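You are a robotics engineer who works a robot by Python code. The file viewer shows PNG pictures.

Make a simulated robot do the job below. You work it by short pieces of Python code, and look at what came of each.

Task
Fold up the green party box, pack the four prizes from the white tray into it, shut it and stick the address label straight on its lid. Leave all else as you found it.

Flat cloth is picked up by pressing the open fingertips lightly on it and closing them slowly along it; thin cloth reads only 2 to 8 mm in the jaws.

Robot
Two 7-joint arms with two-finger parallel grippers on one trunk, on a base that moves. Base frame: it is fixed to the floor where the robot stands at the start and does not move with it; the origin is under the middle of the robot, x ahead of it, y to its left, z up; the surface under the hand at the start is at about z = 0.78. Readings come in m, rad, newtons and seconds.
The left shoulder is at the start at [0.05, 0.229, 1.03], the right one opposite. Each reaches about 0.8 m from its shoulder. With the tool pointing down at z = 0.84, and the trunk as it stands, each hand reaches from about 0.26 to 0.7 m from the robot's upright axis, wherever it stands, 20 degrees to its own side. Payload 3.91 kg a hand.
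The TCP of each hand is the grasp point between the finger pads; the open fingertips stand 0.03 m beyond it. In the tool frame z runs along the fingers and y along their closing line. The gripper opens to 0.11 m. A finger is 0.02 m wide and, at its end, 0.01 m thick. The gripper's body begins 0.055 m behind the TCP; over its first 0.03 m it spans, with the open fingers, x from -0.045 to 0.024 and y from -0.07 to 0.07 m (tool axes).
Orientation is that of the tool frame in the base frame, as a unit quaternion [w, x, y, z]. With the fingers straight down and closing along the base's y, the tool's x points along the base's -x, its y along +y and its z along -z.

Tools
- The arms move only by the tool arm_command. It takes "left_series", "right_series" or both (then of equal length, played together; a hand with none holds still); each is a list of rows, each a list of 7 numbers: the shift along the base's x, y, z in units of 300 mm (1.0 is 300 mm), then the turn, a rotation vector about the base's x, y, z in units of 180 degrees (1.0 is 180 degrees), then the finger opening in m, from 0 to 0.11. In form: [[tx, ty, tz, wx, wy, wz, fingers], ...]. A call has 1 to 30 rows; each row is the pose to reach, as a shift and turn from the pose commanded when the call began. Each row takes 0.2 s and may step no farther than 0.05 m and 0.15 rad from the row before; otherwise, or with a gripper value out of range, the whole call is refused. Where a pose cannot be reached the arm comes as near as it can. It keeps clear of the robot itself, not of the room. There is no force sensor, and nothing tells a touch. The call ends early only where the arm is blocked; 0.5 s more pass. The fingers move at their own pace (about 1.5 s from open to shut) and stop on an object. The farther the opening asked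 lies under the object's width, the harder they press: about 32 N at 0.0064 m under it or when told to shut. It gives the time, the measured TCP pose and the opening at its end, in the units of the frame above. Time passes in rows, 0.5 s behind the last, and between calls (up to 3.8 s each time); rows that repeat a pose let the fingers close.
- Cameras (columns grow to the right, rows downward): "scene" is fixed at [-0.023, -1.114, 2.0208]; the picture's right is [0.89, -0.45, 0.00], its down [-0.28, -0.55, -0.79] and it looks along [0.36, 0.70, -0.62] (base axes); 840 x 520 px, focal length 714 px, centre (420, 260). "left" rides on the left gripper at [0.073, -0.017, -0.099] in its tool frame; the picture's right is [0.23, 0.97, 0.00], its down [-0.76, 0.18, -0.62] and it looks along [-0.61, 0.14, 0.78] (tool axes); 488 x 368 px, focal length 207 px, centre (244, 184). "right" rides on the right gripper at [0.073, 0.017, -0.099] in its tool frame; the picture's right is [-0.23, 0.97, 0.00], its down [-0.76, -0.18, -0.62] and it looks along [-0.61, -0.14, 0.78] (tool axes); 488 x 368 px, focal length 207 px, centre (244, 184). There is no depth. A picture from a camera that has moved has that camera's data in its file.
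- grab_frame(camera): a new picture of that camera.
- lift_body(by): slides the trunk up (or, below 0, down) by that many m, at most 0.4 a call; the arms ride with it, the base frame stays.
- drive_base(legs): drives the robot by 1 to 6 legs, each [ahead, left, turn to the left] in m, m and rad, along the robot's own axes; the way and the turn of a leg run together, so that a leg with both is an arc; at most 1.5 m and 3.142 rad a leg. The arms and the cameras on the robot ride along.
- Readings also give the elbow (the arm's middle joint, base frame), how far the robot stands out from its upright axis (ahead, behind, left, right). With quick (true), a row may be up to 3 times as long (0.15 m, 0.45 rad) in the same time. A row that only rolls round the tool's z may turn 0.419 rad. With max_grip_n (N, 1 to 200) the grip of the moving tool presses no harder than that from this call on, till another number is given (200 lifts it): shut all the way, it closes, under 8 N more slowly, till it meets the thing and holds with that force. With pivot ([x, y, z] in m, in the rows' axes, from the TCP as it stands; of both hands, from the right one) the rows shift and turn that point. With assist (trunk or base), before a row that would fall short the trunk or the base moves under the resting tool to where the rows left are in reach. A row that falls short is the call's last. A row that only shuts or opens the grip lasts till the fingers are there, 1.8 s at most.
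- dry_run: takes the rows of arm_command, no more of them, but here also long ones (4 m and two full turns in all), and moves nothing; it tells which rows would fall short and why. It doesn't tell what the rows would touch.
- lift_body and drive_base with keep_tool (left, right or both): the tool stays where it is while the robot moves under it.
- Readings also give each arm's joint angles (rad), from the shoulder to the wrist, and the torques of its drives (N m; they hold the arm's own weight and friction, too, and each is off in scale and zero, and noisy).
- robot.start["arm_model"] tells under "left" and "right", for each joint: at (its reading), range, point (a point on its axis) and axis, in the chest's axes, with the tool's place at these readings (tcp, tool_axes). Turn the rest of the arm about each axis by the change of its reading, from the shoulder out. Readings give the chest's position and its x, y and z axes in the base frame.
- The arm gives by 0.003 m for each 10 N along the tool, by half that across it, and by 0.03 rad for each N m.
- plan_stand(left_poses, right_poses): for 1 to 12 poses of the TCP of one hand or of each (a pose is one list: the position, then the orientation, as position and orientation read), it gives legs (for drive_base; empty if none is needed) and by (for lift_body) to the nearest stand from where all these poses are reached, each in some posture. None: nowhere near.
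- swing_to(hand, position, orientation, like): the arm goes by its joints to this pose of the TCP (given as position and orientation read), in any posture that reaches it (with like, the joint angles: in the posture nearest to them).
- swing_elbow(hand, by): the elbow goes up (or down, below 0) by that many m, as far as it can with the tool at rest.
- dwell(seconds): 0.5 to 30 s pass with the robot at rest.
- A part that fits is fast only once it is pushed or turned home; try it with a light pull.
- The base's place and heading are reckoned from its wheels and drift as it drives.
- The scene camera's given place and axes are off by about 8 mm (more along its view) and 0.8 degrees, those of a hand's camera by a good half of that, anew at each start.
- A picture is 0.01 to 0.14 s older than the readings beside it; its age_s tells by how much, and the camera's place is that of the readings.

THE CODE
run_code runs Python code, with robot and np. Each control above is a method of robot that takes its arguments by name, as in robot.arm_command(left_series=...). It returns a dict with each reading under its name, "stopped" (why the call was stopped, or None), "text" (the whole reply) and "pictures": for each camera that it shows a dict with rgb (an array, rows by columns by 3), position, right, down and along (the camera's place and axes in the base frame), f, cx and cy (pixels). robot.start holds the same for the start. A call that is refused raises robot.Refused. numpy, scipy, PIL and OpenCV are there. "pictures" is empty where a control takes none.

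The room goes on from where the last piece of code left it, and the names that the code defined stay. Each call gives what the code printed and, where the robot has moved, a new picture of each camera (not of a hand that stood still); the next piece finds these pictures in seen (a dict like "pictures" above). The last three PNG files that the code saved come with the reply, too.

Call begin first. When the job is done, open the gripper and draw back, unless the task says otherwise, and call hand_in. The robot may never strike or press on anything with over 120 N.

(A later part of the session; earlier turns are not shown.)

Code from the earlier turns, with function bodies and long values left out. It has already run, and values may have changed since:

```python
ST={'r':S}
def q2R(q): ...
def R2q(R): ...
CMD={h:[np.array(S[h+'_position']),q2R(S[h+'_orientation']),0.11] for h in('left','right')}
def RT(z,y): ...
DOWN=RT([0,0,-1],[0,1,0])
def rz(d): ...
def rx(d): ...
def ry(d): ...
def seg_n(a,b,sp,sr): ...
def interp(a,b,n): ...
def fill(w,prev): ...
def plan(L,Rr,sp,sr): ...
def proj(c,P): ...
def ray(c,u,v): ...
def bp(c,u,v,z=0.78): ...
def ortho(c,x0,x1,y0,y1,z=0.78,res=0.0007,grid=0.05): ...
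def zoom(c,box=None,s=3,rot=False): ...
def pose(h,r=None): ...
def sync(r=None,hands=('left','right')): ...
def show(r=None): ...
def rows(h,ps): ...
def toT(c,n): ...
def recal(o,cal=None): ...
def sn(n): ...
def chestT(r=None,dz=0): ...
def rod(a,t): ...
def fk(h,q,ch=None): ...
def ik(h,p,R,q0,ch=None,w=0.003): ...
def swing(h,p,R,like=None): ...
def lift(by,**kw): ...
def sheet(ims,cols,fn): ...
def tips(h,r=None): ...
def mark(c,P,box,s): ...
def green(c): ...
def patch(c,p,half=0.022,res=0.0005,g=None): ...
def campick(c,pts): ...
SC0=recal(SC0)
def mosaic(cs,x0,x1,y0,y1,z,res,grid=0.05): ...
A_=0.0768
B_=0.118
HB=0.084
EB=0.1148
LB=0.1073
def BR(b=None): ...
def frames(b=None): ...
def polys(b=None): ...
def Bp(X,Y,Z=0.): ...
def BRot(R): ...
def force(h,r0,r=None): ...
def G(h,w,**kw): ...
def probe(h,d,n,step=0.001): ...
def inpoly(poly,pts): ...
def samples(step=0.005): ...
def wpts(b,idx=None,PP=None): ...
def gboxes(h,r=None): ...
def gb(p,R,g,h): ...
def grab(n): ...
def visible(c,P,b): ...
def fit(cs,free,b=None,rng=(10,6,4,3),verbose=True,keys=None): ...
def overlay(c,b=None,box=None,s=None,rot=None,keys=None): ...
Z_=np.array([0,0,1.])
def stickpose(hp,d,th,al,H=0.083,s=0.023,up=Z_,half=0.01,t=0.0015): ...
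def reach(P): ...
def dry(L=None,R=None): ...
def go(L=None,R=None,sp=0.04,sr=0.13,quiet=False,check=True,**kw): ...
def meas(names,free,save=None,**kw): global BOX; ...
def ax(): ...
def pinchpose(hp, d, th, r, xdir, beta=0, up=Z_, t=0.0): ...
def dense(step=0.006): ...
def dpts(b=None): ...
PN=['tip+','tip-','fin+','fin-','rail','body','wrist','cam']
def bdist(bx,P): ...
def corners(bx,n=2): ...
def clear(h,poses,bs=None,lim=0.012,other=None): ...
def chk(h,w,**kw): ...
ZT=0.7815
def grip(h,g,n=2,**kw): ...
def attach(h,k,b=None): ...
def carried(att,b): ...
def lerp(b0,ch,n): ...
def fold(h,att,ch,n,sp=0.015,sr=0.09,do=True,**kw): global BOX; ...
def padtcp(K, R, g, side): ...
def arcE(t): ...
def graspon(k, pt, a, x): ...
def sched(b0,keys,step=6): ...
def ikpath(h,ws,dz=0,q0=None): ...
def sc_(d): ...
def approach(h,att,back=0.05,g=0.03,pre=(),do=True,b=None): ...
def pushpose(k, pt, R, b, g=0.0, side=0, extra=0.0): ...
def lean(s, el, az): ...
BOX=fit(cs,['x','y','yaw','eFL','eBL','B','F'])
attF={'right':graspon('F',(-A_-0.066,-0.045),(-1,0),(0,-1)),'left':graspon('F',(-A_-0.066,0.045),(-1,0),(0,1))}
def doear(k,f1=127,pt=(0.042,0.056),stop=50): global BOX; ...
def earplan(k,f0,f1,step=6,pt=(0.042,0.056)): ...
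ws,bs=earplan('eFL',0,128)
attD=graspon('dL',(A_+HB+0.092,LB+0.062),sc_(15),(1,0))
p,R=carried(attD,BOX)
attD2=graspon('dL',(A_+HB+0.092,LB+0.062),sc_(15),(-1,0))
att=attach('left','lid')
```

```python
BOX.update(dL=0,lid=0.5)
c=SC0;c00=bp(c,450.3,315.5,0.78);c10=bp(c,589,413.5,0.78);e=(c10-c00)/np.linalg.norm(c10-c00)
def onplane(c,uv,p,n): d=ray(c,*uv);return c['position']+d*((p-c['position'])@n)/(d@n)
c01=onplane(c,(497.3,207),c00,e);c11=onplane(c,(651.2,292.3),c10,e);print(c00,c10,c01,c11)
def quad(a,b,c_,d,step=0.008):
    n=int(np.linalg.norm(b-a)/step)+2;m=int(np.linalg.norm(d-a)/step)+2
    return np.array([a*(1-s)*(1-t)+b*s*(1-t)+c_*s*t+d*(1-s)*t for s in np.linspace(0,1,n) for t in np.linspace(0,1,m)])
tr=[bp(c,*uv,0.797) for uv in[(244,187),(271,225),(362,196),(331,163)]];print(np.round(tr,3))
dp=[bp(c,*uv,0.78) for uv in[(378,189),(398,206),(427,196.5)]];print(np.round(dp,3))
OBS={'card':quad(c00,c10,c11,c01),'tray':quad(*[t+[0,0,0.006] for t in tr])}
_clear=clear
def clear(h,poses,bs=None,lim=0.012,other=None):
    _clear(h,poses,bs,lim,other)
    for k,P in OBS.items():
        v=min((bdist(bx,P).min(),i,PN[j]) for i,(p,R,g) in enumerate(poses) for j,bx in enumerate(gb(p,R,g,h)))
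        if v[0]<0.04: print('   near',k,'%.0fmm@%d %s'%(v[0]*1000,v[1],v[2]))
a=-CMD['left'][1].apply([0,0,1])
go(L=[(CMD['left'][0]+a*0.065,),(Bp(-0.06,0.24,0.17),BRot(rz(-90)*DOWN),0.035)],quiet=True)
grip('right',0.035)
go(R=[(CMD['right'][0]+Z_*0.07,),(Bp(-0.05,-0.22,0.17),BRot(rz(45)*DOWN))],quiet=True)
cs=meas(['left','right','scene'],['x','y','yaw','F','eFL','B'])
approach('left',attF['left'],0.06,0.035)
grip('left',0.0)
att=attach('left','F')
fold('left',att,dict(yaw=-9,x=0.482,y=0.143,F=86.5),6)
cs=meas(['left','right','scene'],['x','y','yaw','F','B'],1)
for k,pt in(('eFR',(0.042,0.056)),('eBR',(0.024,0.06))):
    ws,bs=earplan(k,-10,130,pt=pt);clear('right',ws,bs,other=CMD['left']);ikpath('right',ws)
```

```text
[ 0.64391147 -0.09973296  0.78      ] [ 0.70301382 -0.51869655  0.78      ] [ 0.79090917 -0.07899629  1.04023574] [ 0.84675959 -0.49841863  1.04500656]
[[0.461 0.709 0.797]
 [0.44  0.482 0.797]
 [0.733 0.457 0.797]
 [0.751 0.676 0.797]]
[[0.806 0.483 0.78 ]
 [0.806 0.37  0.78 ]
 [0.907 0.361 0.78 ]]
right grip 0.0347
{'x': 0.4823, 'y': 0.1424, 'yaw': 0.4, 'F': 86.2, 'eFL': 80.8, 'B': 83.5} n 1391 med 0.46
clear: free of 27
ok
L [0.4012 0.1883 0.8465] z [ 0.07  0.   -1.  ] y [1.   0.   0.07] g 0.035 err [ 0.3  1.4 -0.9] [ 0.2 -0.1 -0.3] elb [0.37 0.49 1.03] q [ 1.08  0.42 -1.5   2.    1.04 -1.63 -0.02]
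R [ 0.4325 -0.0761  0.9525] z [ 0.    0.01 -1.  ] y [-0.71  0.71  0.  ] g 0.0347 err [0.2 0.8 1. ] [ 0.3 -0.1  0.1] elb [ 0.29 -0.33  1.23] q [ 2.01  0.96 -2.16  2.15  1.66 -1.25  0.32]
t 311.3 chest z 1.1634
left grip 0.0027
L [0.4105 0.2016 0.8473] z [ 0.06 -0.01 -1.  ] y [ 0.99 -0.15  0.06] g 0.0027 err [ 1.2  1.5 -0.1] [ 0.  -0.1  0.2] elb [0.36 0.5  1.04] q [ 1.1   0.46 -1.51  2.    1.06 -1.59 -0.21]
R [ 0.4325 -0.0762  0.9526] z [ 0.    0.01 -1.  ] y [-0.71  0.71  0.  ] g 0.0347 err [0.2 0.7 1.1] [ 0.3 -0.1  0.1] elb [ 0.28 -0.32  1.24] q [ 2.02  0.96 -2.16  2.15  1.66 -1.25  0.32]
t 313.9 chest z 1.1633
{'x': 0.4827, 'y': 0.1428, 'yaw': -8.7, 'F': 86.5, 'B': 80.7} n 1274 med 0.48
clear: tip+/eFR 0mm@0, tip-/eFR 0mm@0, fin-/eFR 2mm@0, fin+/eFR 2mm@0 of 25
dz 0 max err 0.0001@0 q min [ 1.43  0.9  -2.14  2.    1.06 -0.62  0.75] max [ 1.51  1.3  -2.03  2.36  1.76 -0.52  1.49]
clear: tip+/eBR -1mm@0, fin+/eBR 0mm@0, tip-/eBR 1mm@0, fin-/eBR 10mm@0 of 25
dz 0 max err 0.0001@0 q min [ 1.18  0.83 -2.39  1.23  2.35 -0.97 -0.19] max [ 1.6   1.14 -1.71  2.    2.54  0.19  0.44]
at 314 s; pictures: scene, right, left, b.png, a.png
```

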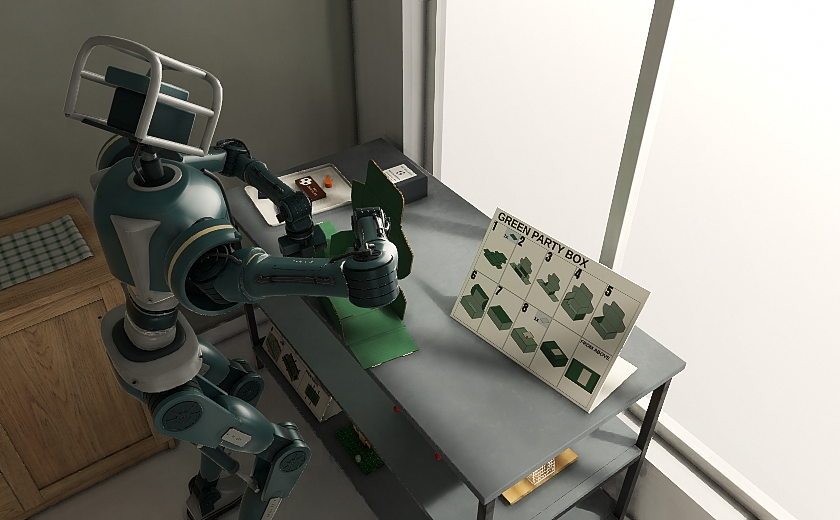

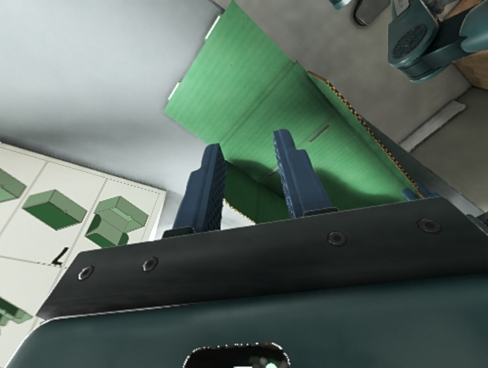

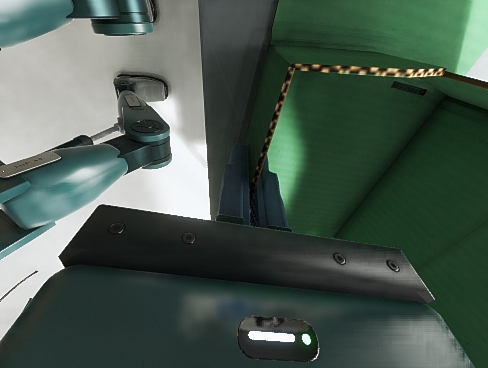

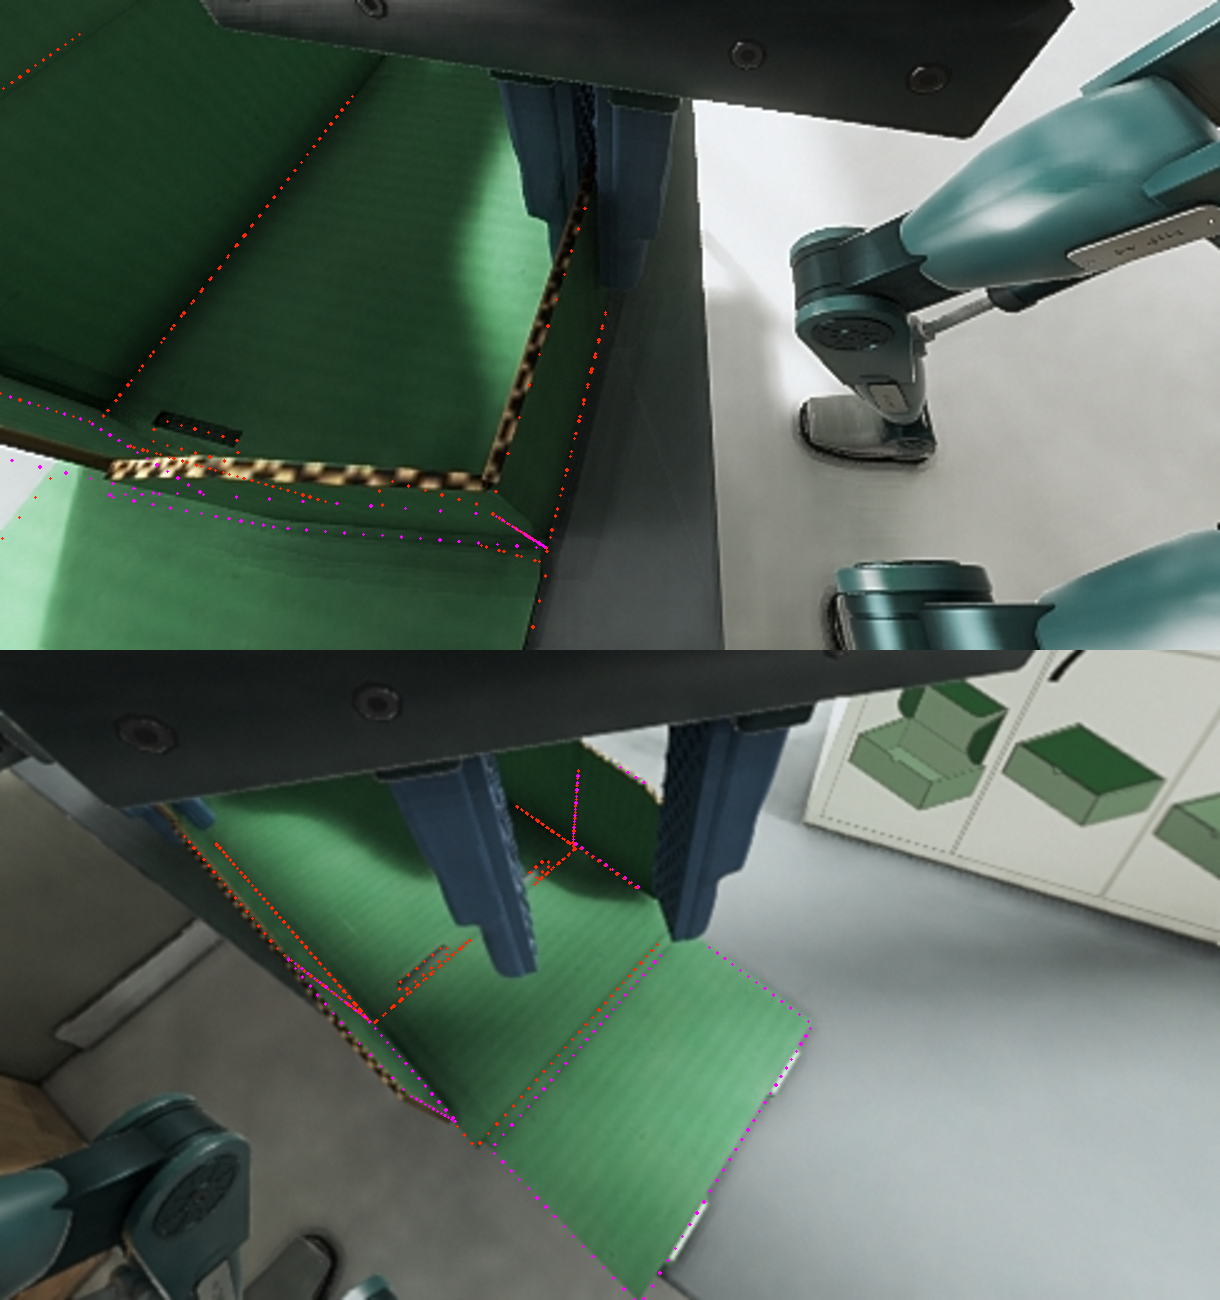

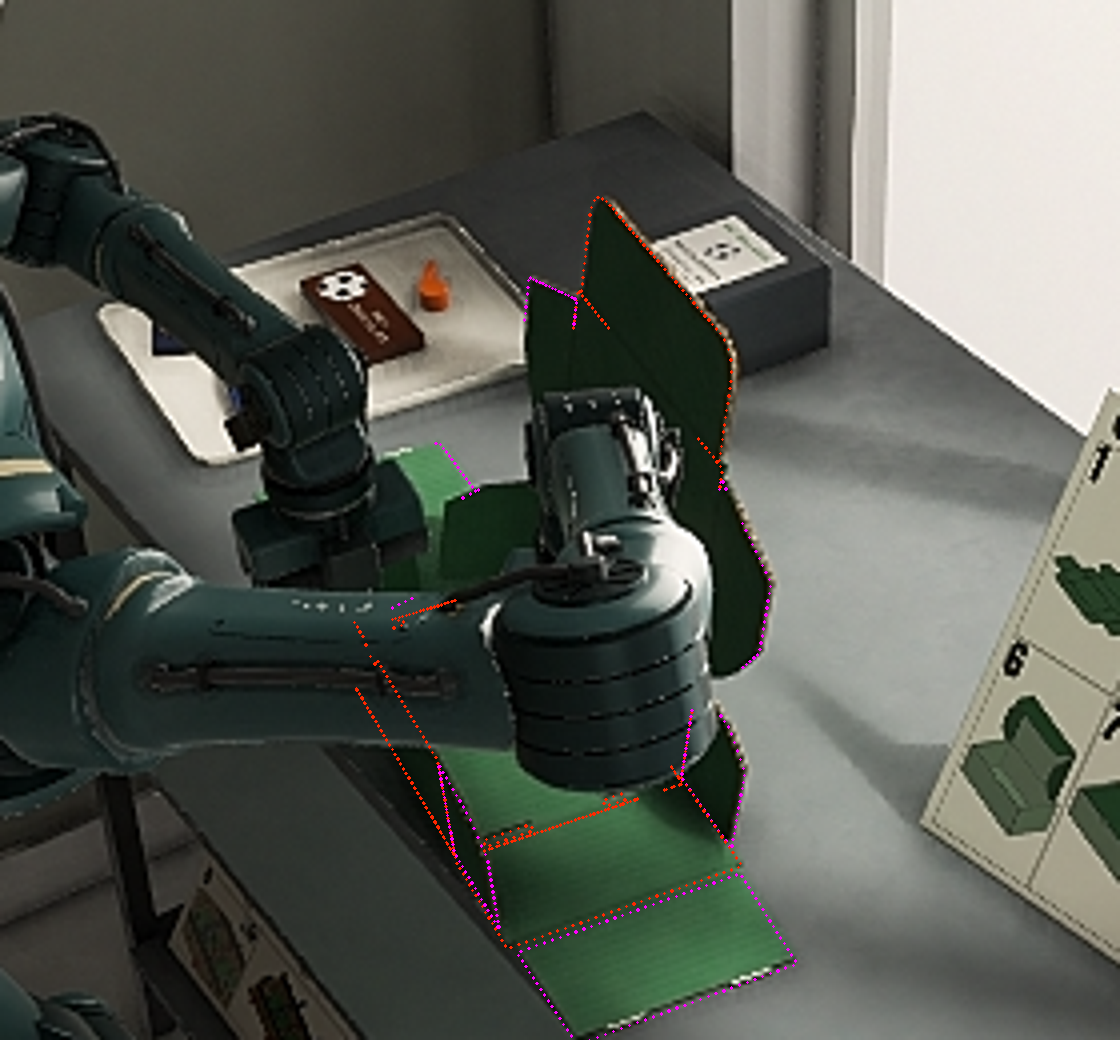

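```python
doear('eFR',130)
cs=meas(['left','right','scene'],['x','y','yaw','eFR','B','F'])
overlay(cs[1]).save('a.png')
```

```text
clear: tip+/eFR 8mm@24, tip-/eFR 10mm@23, fin+/eFR 11mm@27 of 28
ok
L [0.4108 0.2019 0.8476] z [ 0.06 -0.01 -1.  ] y [ 0.99 -0.15  0.06] g 0.0026 err [1.6 1.8 0.2] [ 0.1 -0.2  0.6] elb [0.36 0.5  1.04] q [ 1.09  0.46 -1.52  1.99  1.05 -1.58 -0.2 ]
R [ 0.4116 -0.0262  0.8506] z [ 0.04  0.57 -0.82] y [0.06 0.82 0.57] g 0.0 err [-0.1  1.4  0.6] [-0.1  0.2 -0.2] elb [ 0.25 -0.35  1.14] q [ 1.44  1.15 -2.    2.08  1.7  -0.63  0.77]
t 320.6 chest z 1.1693
{'eFR': 48.9, 'x': 0.4841, 'y': 0.1427, 'yaw': -7.8, 'F': 85.1} n 1510 med 0.5
{'eFR': 128.3, 'x': 0.4813, 'y': 0.1426, 'yaw': -8.5} n 786 med 0.51
{'x': 0.4822, 'y': 0.1417, 'yaw': -8.9, 'eFR': 84.9, 'B': 80.1, 'F': 86.2} n 1553 med 0.5
at 326 s; pictures: scene, right, c.png, a.png
```

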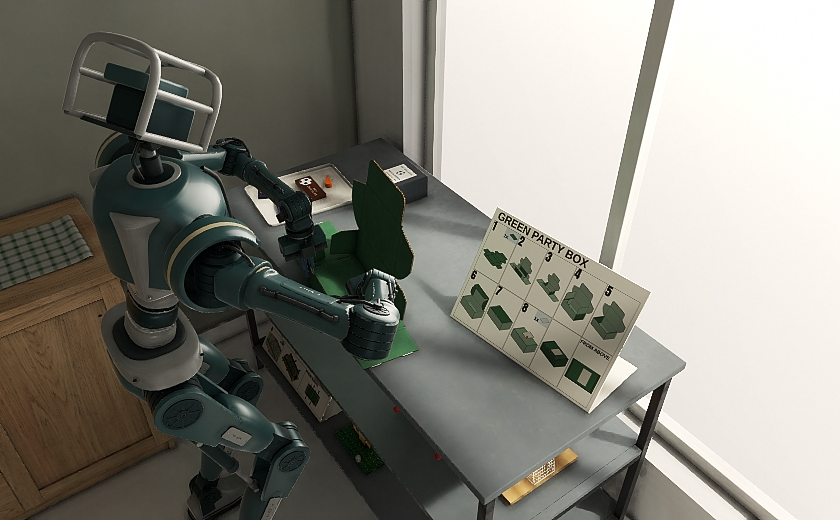

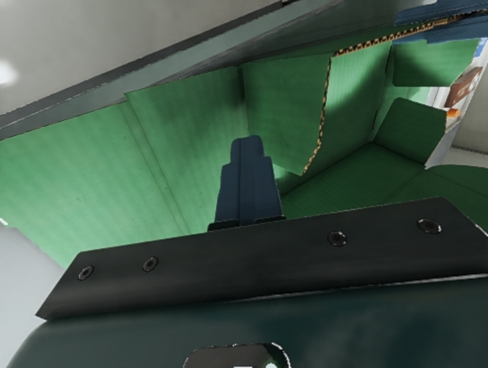

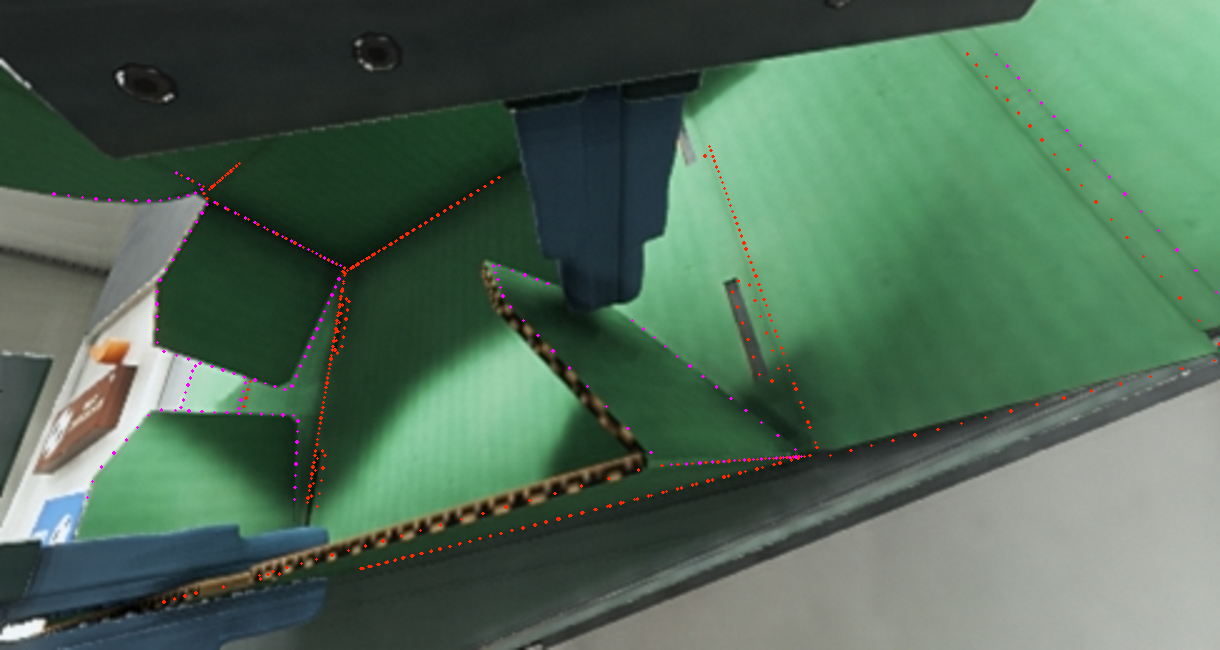

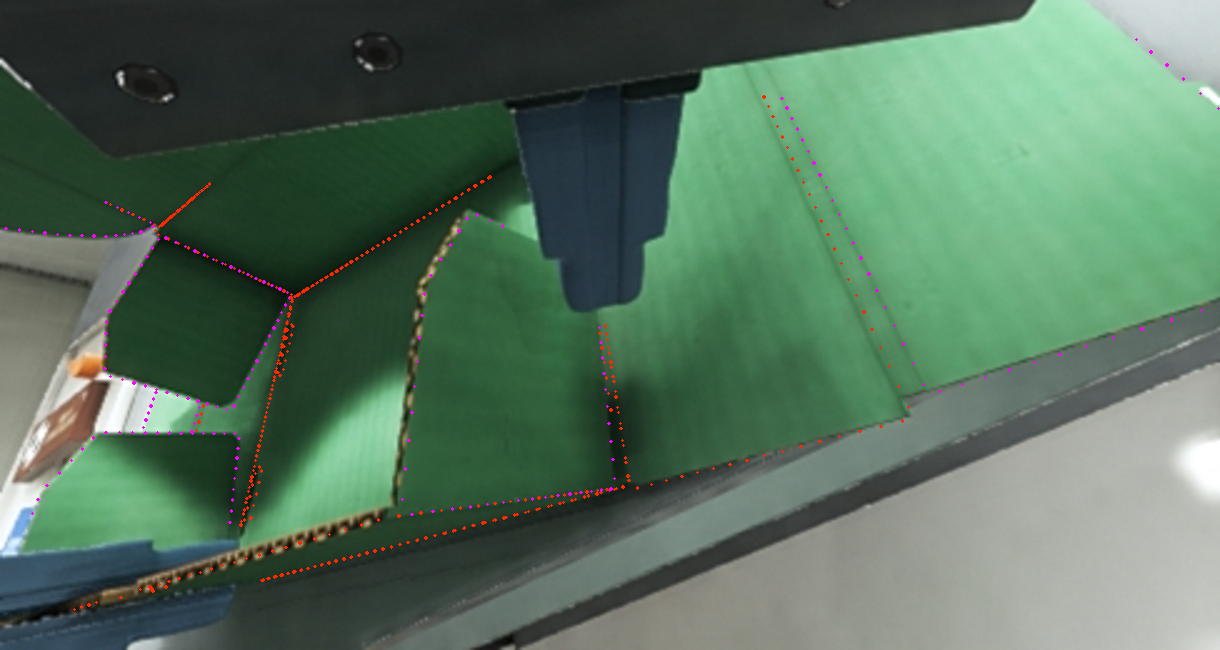

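```python
go(R=[(CMD['right'][0]+[0.0,-0.05,0.05],)],quiet=True)
def earplan(k,f0,f1,step=6,pt=(0.042,0.056)):
    s=1 if k[2]=='L' else -1;t=1 if k[1]=='B' else -1
    fs=np.linspace(f0,f1,int(np.ceil(abs(f1-f0)/step))+1);bs=[{**BOX,k:f} for f in fs]
    ws=[]
    for f,b in zip(fs,bs):
        R=lean(s,38+8*np.clip((f-40)/50,0,1),np.clip(f-14,-14,22)) if t>0 else lean(s,55,np.clip(10-f,-5,10))
        ws.append((pushpose(k,(t*(A_+pt[0]),s*(EB+pt[1])),R,b),R,0.0))
    return ws,bs
ws,bs=earplan('eBR',-10,132,pt=(0.032,0.058));clear('right',ws,bs,other=CMD['left'],lim=0.02)
dry(R=[(Bp(0.06,-0.30,0.13),ws[0][1])]+ws)
```

```text
clear: fin+/eBR -1mm@0, tip+/eBR 0mm@0, tip-/eBR 2mm@0, fin-/eBR 9mm@0, fin-/eFR 13mm@22, tip-/eFR 14mm@20, fin+/eFR 15mm@21, tip+/eFR 16mm@20, rail/dR 18mm@2, tip-/table 20mm@0 of 25
ok
at 327 s; pictures: scene, right
```

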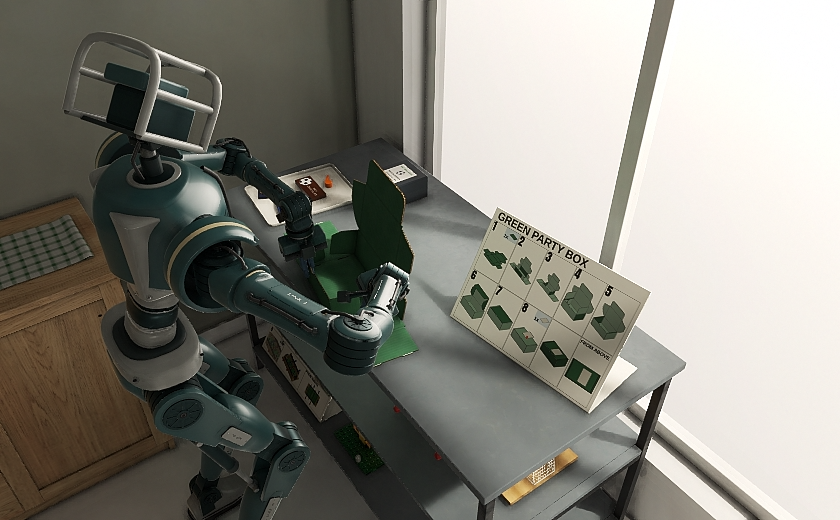

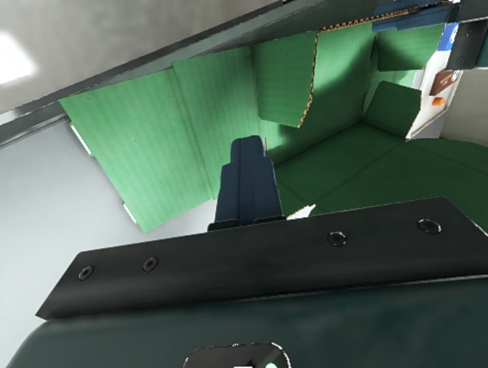

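```python
doear('eBR',132,pt=(0.032,0.058))
cs=meas(['left','right','scene'],['x','y','yaw','eBR','B'])
go(R=[(CMD['right'][0]+[-0.01,-0.05,0.05],),(Bp(-0.01,-0.24,0.16),BRot(rz(90)*ry(-25)*DOWN),0.11)],quiet=True)
cs=meas(['left','right','scene'],['x','y','yaw','eBR','eFR','eBL','eFL','B','F'],1)
```

```text
clear: tip+/eBR 11mm@26, fin+/eBR 12mm@27 of 28
ok
L [0.4088 0.202  0.8468] z [ 0.06 -0.01 -1.  ] y [ 0.99 -0.16  0.06] g 0.0025 err [-0.4  1.9 -0.6] [-0.   0.2 -0.3] elb [0.36 0.5  1.04] q [ 1.1   0.47 -1.52  2.    1.06 -1.58 -0.22]
R [ 0.492  -0.0453  0.8377] z [ 0.4   0.66 -0.63] y [0.32 0.55 0.77] g 0.0 err [ 0.   1.1 -0.5] [-0.  -0.4 -0.3] elb [ 0.25 -0.35  1.14] q [ 1.44  1.13 -2.14  1.92  2.1  -0.12  0.64]
t 333.3 chest z 1.1672
{'eBR': 48.8, 'x': 0.4815, 'y': 0.1412, 'yaw': -9.0, 'B': 83.7} n 1323 med 0.55
{'eBR': 132.2, 'x': 0.4821, 'y': 0.1433, 'yaw': -8.4} n 537 med 0.77
{'x': 0.4818, 'y': 0.1444, 'yaw': -9.1, 'eBR': 85.9, 'B': 81.8} n 1311 med 0.52
{'x': 0.4825, 'y': 0.1443, 'yaw': -9.0, 'eBR': 83.7, 'eFR': 81.6, 'eBL': 84.1, 'eFL': 83.9, 'B': 79.1, 'F': 86.7} n 1584 med 0.5
at 342 s; pictures: scene, right, c.png, b.png, a.png
```

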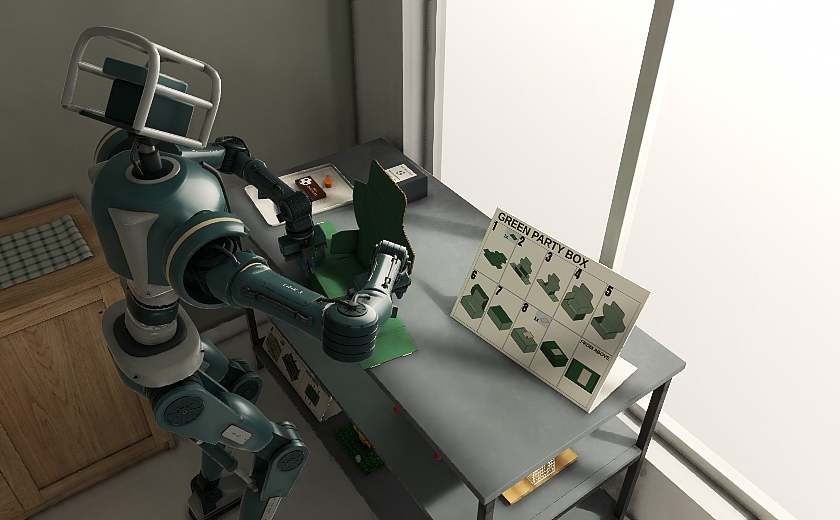

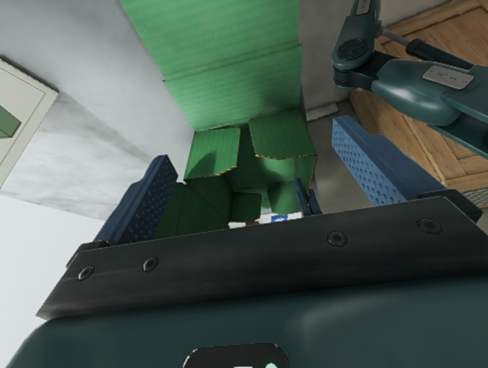

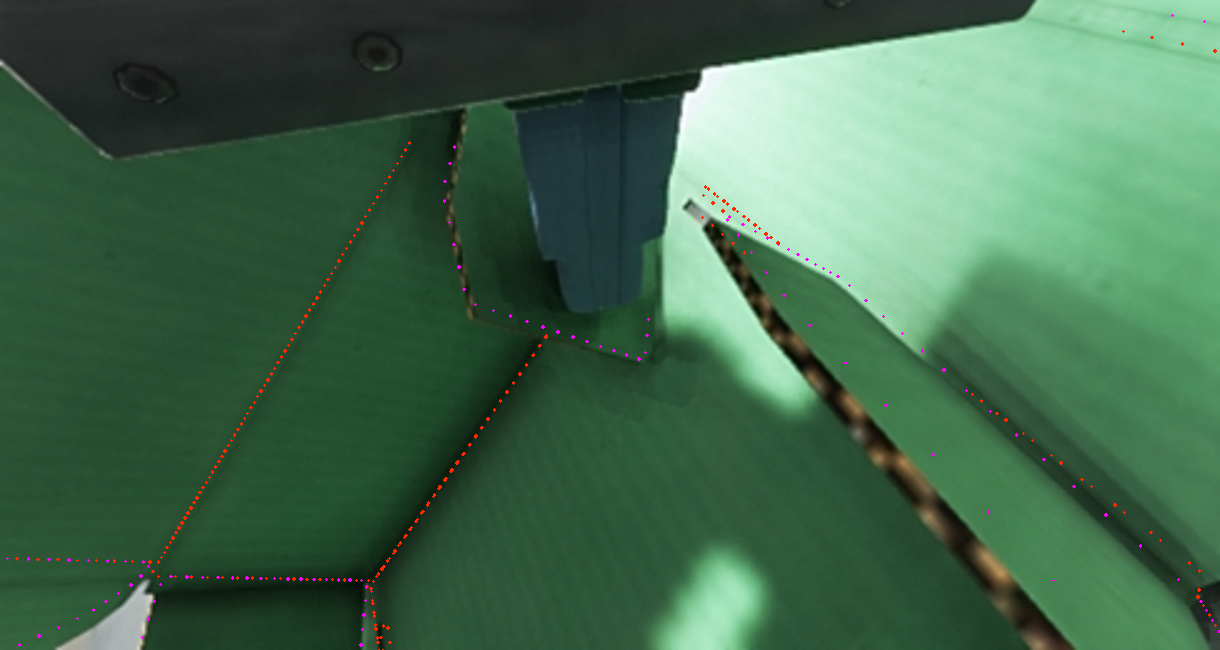

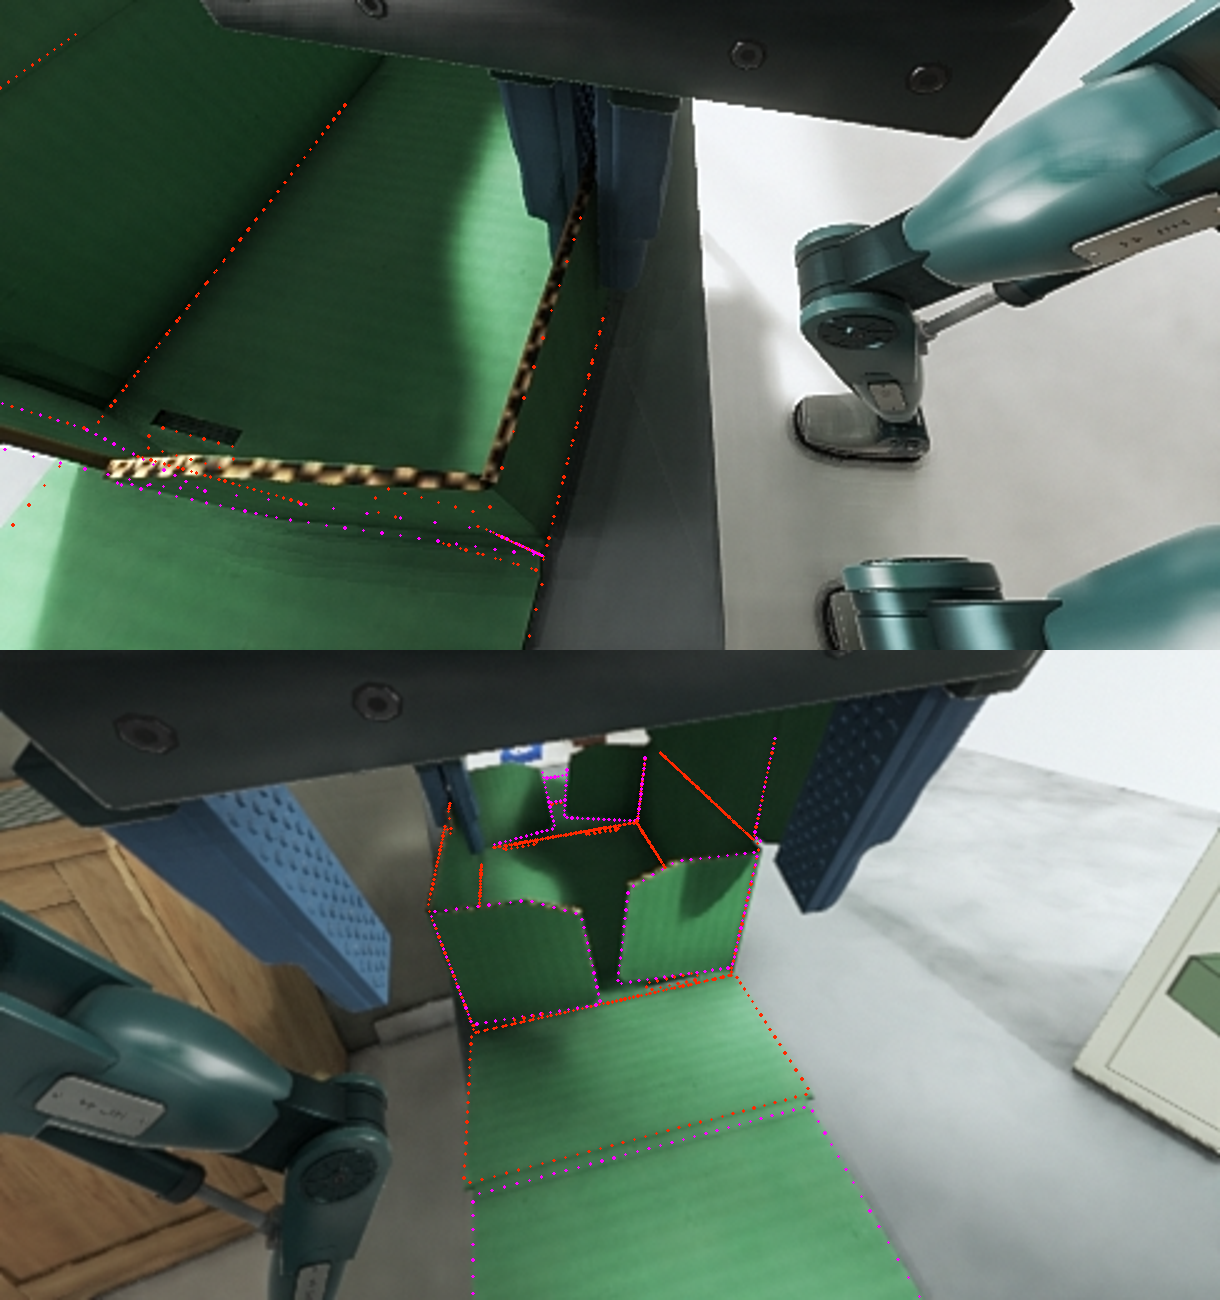

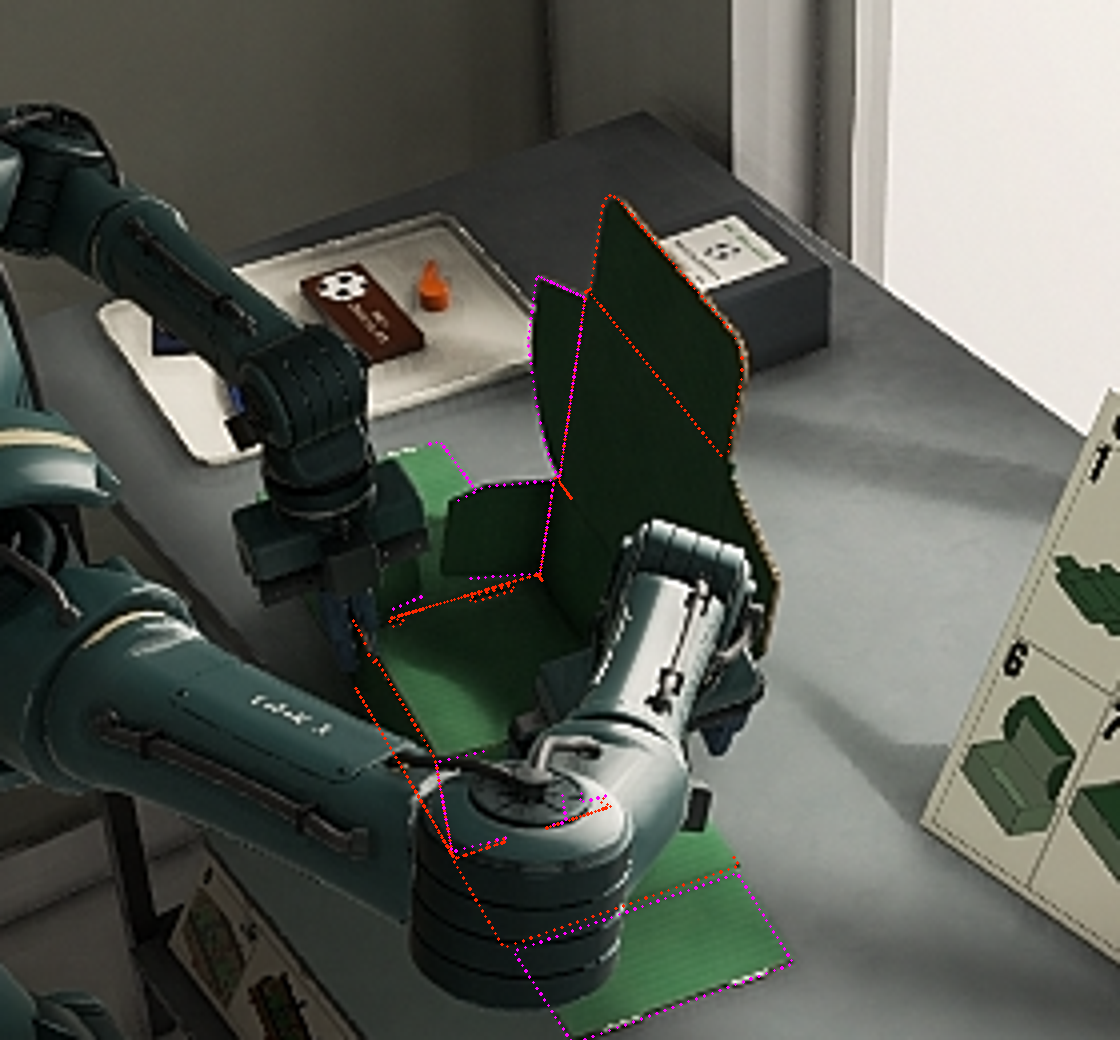

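```python
BOX.update(x=0.482,y=0.143,yaw=-9,F=86.5)
att=attach('left','F')
fold('left',att,dict(yaw=0,x=0.485,y=0.143,F=87),6,quiet=True)
grip('left',0.03)
cs=meas(['left','right','scene'],['x','y','yaw','F','B'])
attF={'right':graspon('F',(-A_-0.064,-0.066),(-np.cos(.26),-np.sin(.26)),(0,-1)),'left':graspon('F',(-A_-0.064,0.066),(-np.cos(.26),np.sin(.26)),(0,1))}
w=[carried(attF['left'],BOX)]
if not chk('left',w): go(L=w,sp=0.01,sr=0.08)
grip('left',0.0);attH=attach('left','F')
def sidestate(n,th,ps,b=None): return {**(b or BOX),'s'+n:th,'t'+n:ps/2,'i'+n:ps/2}
def rollpose(n,th,ps,r=0.06,marg=None,extra=0.0):
    s=1 if n=='L' else -1;b=sidestate(n,th,ps);al=th+ps
    el=np.interp(al,[85,160],[45,90]);R=lean(s,el,0);Rm=R.as_matrix();y0=B_+0.089
    g=np.interp(al,[118,158],[0,0.082])
    if al<el:
        M,t=frames(b)['i'+n];E=M@np.array([0,s*(y0+0.083),-0.0015])+t
        p=E+Rm[:,2]*(0.083-r)-Rm@np.array([0,-s*0.01,0.030])
    else:
        if marg is not None:
            p=pushpose('i'+n,(0,s*(y0+r)),R,b,0.0,-s,extra);di=s*((p-Bp(0,0,0))@ax()[1]);g=B_+0.0015+marg-di
        p=pushpose('i'+n,(0,s*(y0+r)),R,b,g,-s,extra)
    return (p,R,g),b
RAISE=[(8,8),(14,14),(20,20),(27,26),(34,31),(42,35),(50,38),(58,39),(66,40),(74,40),(82,40),(90,42)]
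ROLL=[(90,p) for p in(50,58,66,74,82,90)]
SQZ=[(97,0.008),(104,0.004),(112,0.002),(120,0.001),(128,0.001),(136,0.001),(144,0.001),(152,0.001),(160,0.001),(167,0.0005),(174,0),(180,0)]
wb=[rollpose('R',*a) for a in RAISE+ROLL]+[rollpose('R',90,p,marg=m) for p,m in SQZ]
for (p,R,g),b in wb: print(b['sR'],2*b['tR'],np.round(p-Bp(0,0,0),3),round(g,4))
clear('right',[x[0] for x in wb],[x[1] for x in wb],other=CMD['left']);_=ikpath('right',[x[0] for x in wb])
```

```text
left grip 0.0295
{'x': 0.4845, 'y': 0.1433, 'yaw': -0.2, 'F': 88.0, 'B': 78.8} n 1603 med 0.5
clear: free of 3
ok
L [0.4067 0.2109 0.8441] z [ 0.03 -0.26 -0.97] y [ 1.   -0.    0.03] g 0.0295 err [ 1.   1.4 -1.4] [0.1 0.1 0. ] elb [0.32 0.55 1.03] q [ 0.96  0.64 -1.43  2.05  1.06 -1.33 -0.21]
R [ 0.4337 -0.09    0.9415] z [ 0.07  0.42 -0.91] y [-0.99  0.16  0.  ] g 0.1097 err [-0.3  1.1  0. ] [0.1 0.1 0. ] elb [ 0.21 -0.37  1.19] q [ 1.77  1.29 -2.02  2.12  1.77 -0.97 -0.7 ]
t 345.9 chest z 1.1787
left grip 0.0023
8 8.0 [-0.001 -0.298  0.032] 0.0
14 14.0 [-0.001 -0.29   0.058] 0.0
20 20.0 [-0.001 -0.278  0.081] 0.0
27 26.0 [-0.001 -0.263  0.103] 0.0
34 31.0 [-0.001 -0.247  0.12 ] 0.0
42 35.0 [-0.001 -0.227  0.135] 0.0
50 38.0 [-0.001 -0.205  0.147] 0.0
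58 39.0 [-0.001 -0.183  0.157] 0.0
66 40.0 [-0.001 -0.161  0.163] 0.0
74 40.0 [-0.    -0.139  0.167] 0.0
82 40.0 [-0.    -0.12   0.165] 0.0082
90 42.0 [-0.    -0.106  0.159] 0.0287
90 50.0 [-0.    -0.105  0.154] 0.0451
90 58.0 [-0.    -0.106  0.148] 0.0615
90 66.0 [-0.    -0.107  0.144] 0.0779
90 74.0 [-0.    -0.104  0.137] 0.082
90 82.0 [-0.    -0.101  0.128] 0.082
90 90.0 [-0.    -0.1    0.119] 0.082
90 97.0 [-0.    -0.093  0.112] 0.0684
90 104.0 [-0.    -0.092  0.105] 0.0637
90 112.0 [-0.    -0.092  0.097] 0.06
90 120.0 [-0.    -0.092  0.09 ] 0.0562
90 128.0 [-0.    -0.094  0.083] 0.0525
90 136.0 [-0.    -0.097  0.076] 0.0479
90 144.0 [-0.    -0.099  0.07 ] 0.0425
90 152.0 [-0.    -0.102  0.065] 0.0362
90 160.0 [-0.    -0.106  0.06 ] 0.0293
90 167.0 [-0.    -0.109  0.057] 0.0222
90 174.0 [-0.    -0.112  0.055] 0.0147
90 180.0 [-0.    -0.115  0.054] 0.0085
clear: tip-/eFR -4mm@27, fin-/eFR -3mm@28, tip-/eBR -2mm@29, tip+/iR 0mm@17, fin-/tR 1mm@29, fin-/sR 1mm@29, tip-/sR 1mm@29, fin+/tR 1mm@29, fin+/iR 2mm@29, tip-/tR 2mm@21, fin-/eBR 4mm@29, tip-/table 4mm@0, fin-/iR 7mm@28, tip-/iR 7mm@29, tip+/sR 7mm@29, fin+/sR 7mm@29, tip+/table 11mm@0, tip+/eBR 12mm@29 of 30
dz 0 max err 0.0000@0 q min [ 1.3   0.36 -2.36  1.42  1.65 -0.99 -0.32] max [ 1.95  1.19 -1.98  1.93  2.55 -0.81  1.29]
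at 347 s; pictures: scene, left
```

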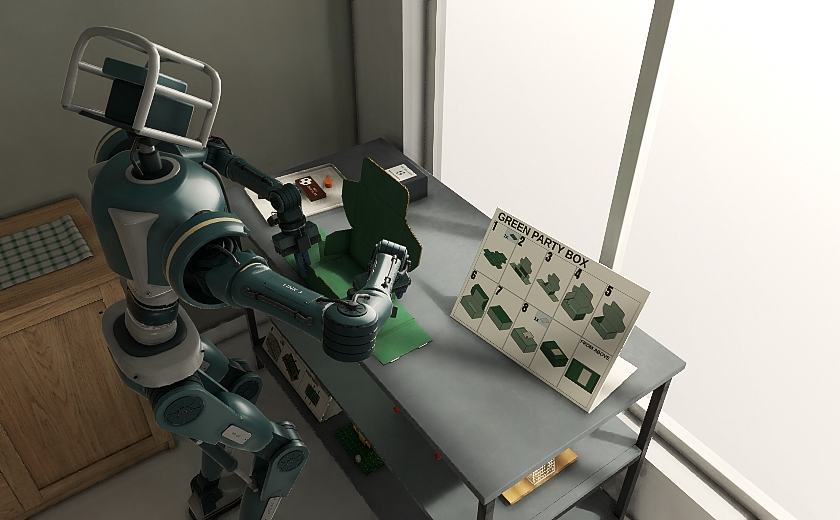

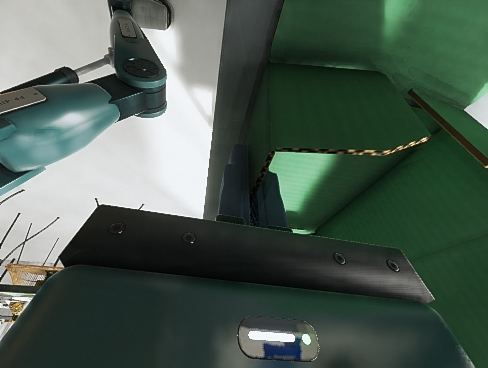

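```python
B0=dict(BOX)
(p,R,g),b=rollpose('R',8,8);eX,eY=ax()
p[2]=p[2]-0.001
w=[(Bp(-0.0,-0.30,0.14),R,0.0),(p-eY*0.045+Z_*0.03,),(p-eY*0.04,)]
if not chk('right',w): go(R=w,sp=0.025)
fold('left',attH,dict(roll=-7.5,z=ZT+0.118*np.sin(np.radians(7.5)),sL=7.5),6,sp=0.004)
bt=dict(BOX)
cs=[grab('right'),grab('scene')];b=fit(cs,['roll','z','sR','pitch']);print(polys(b)['iR'].round(3))
overlay(cs[0],b).save('b.png');overlay(cs[1],b).save('a.png')
```

```text
clear: tip-/table 3mm@28, tip+/table 10mm@28 of 29
ok
L [0.4068 0.2111 0.8441] z [ 0.03 -0.26 -0.97] y [ 1.   -0.    0.03] g 0.0023 err [ 1.   1.6 -1.4] [0.1 0.1 0. ] elb [0.32 0.55 1.03] q [ 0.96  0.64 -1.43  2.05  1.06 -1.33 -0.21]
R [ 0.4832 -0.1929  0.8132] z [ 0.    0.71 -0.71] y [0.   0.71 0.71] g 0.0 err [-0.1  2.1  0.6] [ 0.2 -0.1  0. ] elb [ 0.24 -0.35  1.13] q [ 1.26  1.14 -1.93  1.32  2.57 -1.01 -0.4 ]
t 351.0 chest z 1.1787
L [0.406  0.2185 0.8505] z [ 0.03 -0.38 -0.93] y [ 1.   -0.    0.04] g 0.0023 err [ 0.3  1.2 -1.2] [ 0.3 -0.1 -0.1] elb [0.3  0.58 1.04] q [ 0.92  0.74 -1.38  2.09  1.11 -1.19 -0.29]
R [ 0.483  -0.1932  0.8136] z [ 0.    0.71 -0.71] y [0.   0.71 0.71] g 0.0 err [-0.4  1.8  1. ] [ 0.2 -0.1  0. ] elb [ 0.24 -0.35  1.13] q [ 1.26  1.15 -1.93  1.32  2.57 -1.01 -0.39]
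t 352.7 chest z 1.1787
{'roll': -7.8, 'z': 0.7966, 'sR': -0.2, 'pitch': 0.6} n 1445 med 0.49
[[ 0.41  -0.062  0.825]
 [ 0.558 -0.062  0.824]
 [ 0.555 -0.144  0.835]
 [ 0.413 -0.144  0.836]]
at 353 s; pictures: scene, right, left, b.png, a.png
```

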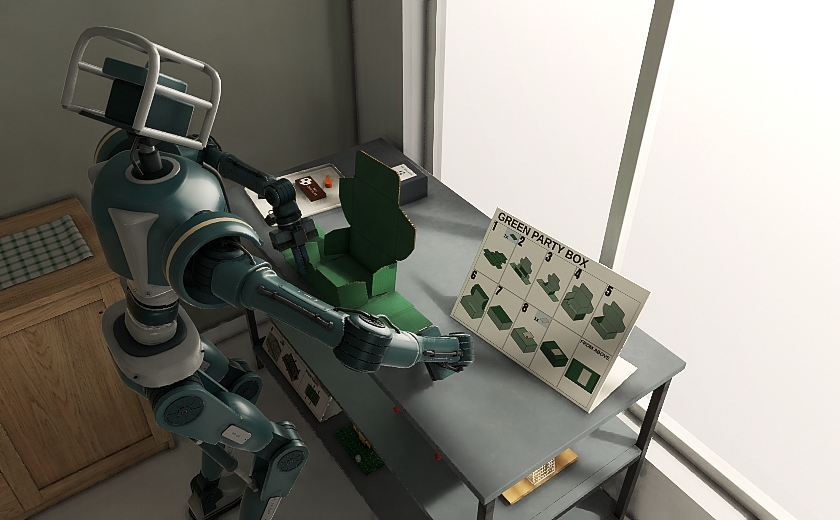

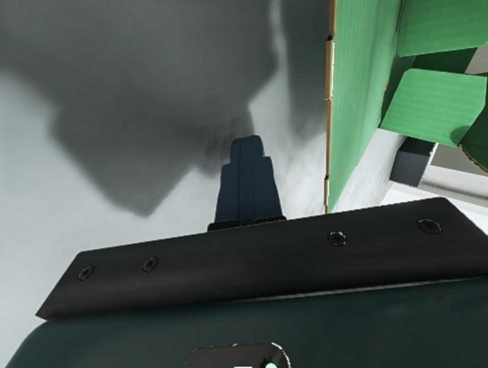

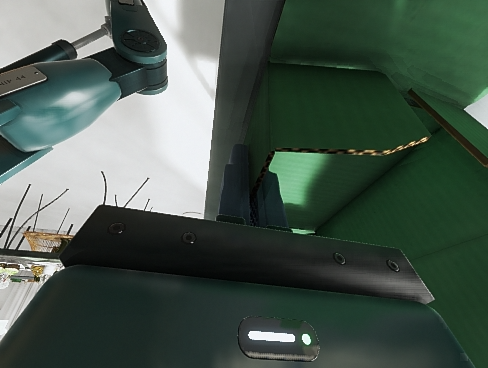

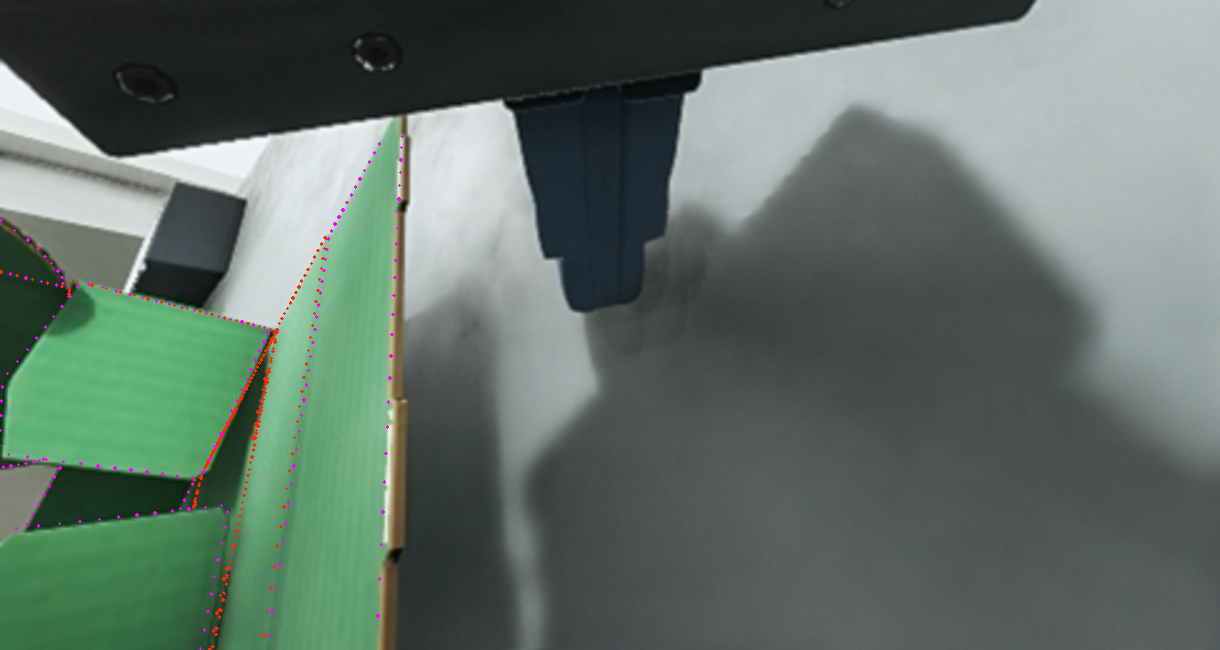

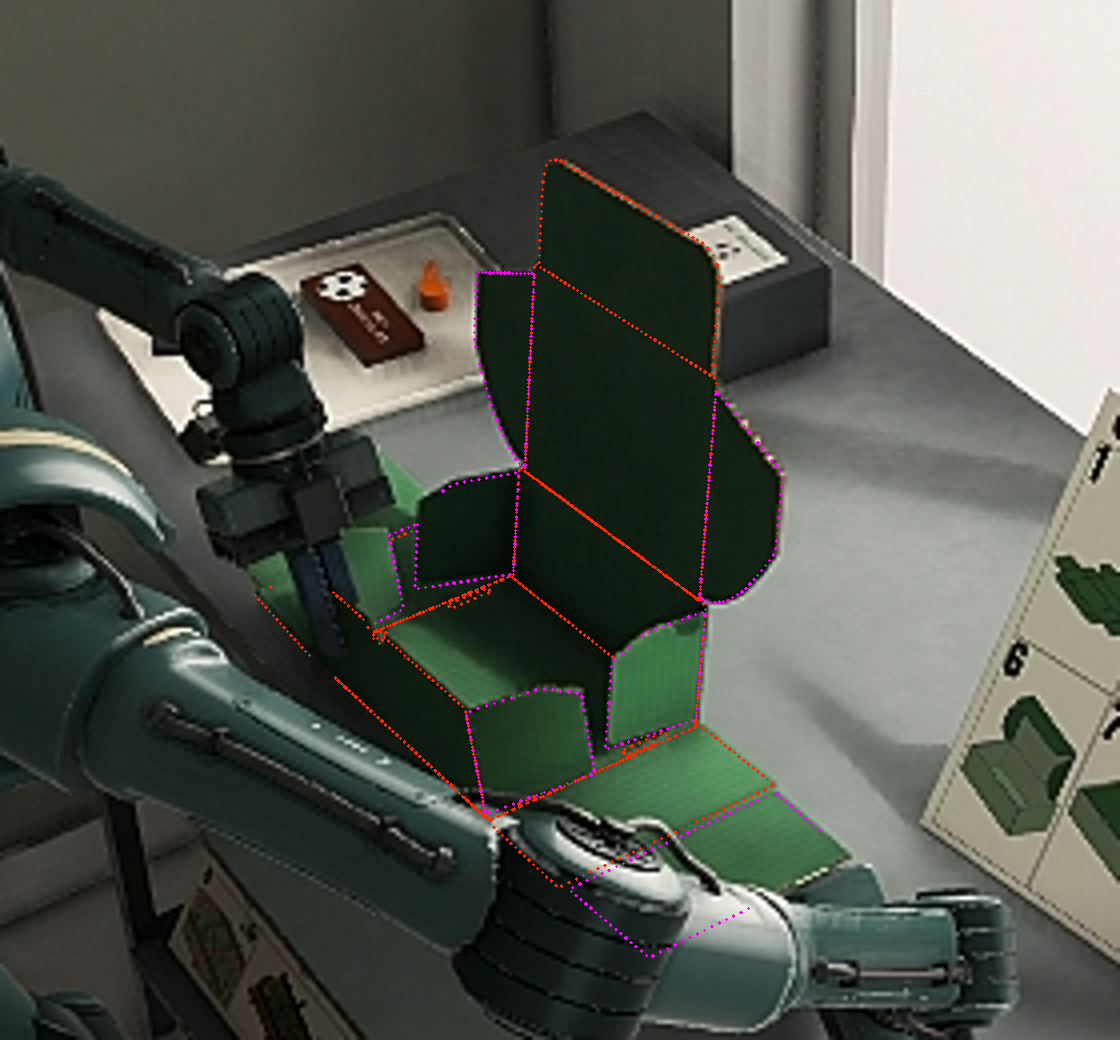

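```python
go(R=[(p+Z_*0.004,)],sp=0.012,quiet=True)
BOX=dict(bt)
fold('left',attH,dict(roll=0,z=ZT-0.0015,sL=0),6,sp=0.004,quiet=True)
BOX=dict(B0)
go(R=[rollpose('R',*a)[0] for a in RAISE[1:7]],sp=0.012)
BOX=sidestate('R',50,38)
def mside(n,names=('left','right','scene'),extra=(),save=True):
    cs=[grab(k) for k in names];b=fit(cs,['s'+n,'i'+n,'x','y','yaw','roll','B',*extra])
    print('theta %.1f psi %.1f'%(b['s'+n],b['t'+n]+b['i'+n]))
    if save: sheet([overlay(c,b) for c in cs if c['name']!='scene'],1,'b.png');overlay(cs[-1],b).save('a.png')
    return b,cs
b,cs=mside('R')
```

```text
L [0.406  0.2111 0.8444] z [ 0.03 -0.26 -0.97] y [ 1.   -0.    0.03] g 0.0023 err [0.2 1.5 0.4] [0.1 0.1 0. ] elb [0.32 0.55 1.04] q [ 0.96  0.64 -1.43  2.05  1.05 -1.32 -0.22]
R [ 0.4828 -0.0611  0.93  ] z [ 0.    0.68 -0.73] y [0.   0.73 0.68] g 0.0 err [-1.   0.8  1.2] [-0.1 -0.1 -0. ] elb [ 0.25 -0.35  1.17] q [ 1.55  1.15 -1.92  1.82  2.25 -0.85  0.27]
t 359.8 chest z 1.1821
{'sR': 57.3, 'iR': 3.7, 'x': 0.485, 'y': 0.1414, 'yaw': -0.2, 'roll': -0.1, 'B': 78.9} n 1482 med 0.5
theta 57.3 psi 22.7
at 360 s; pictures: scene, right, left, b.png, a.png
```

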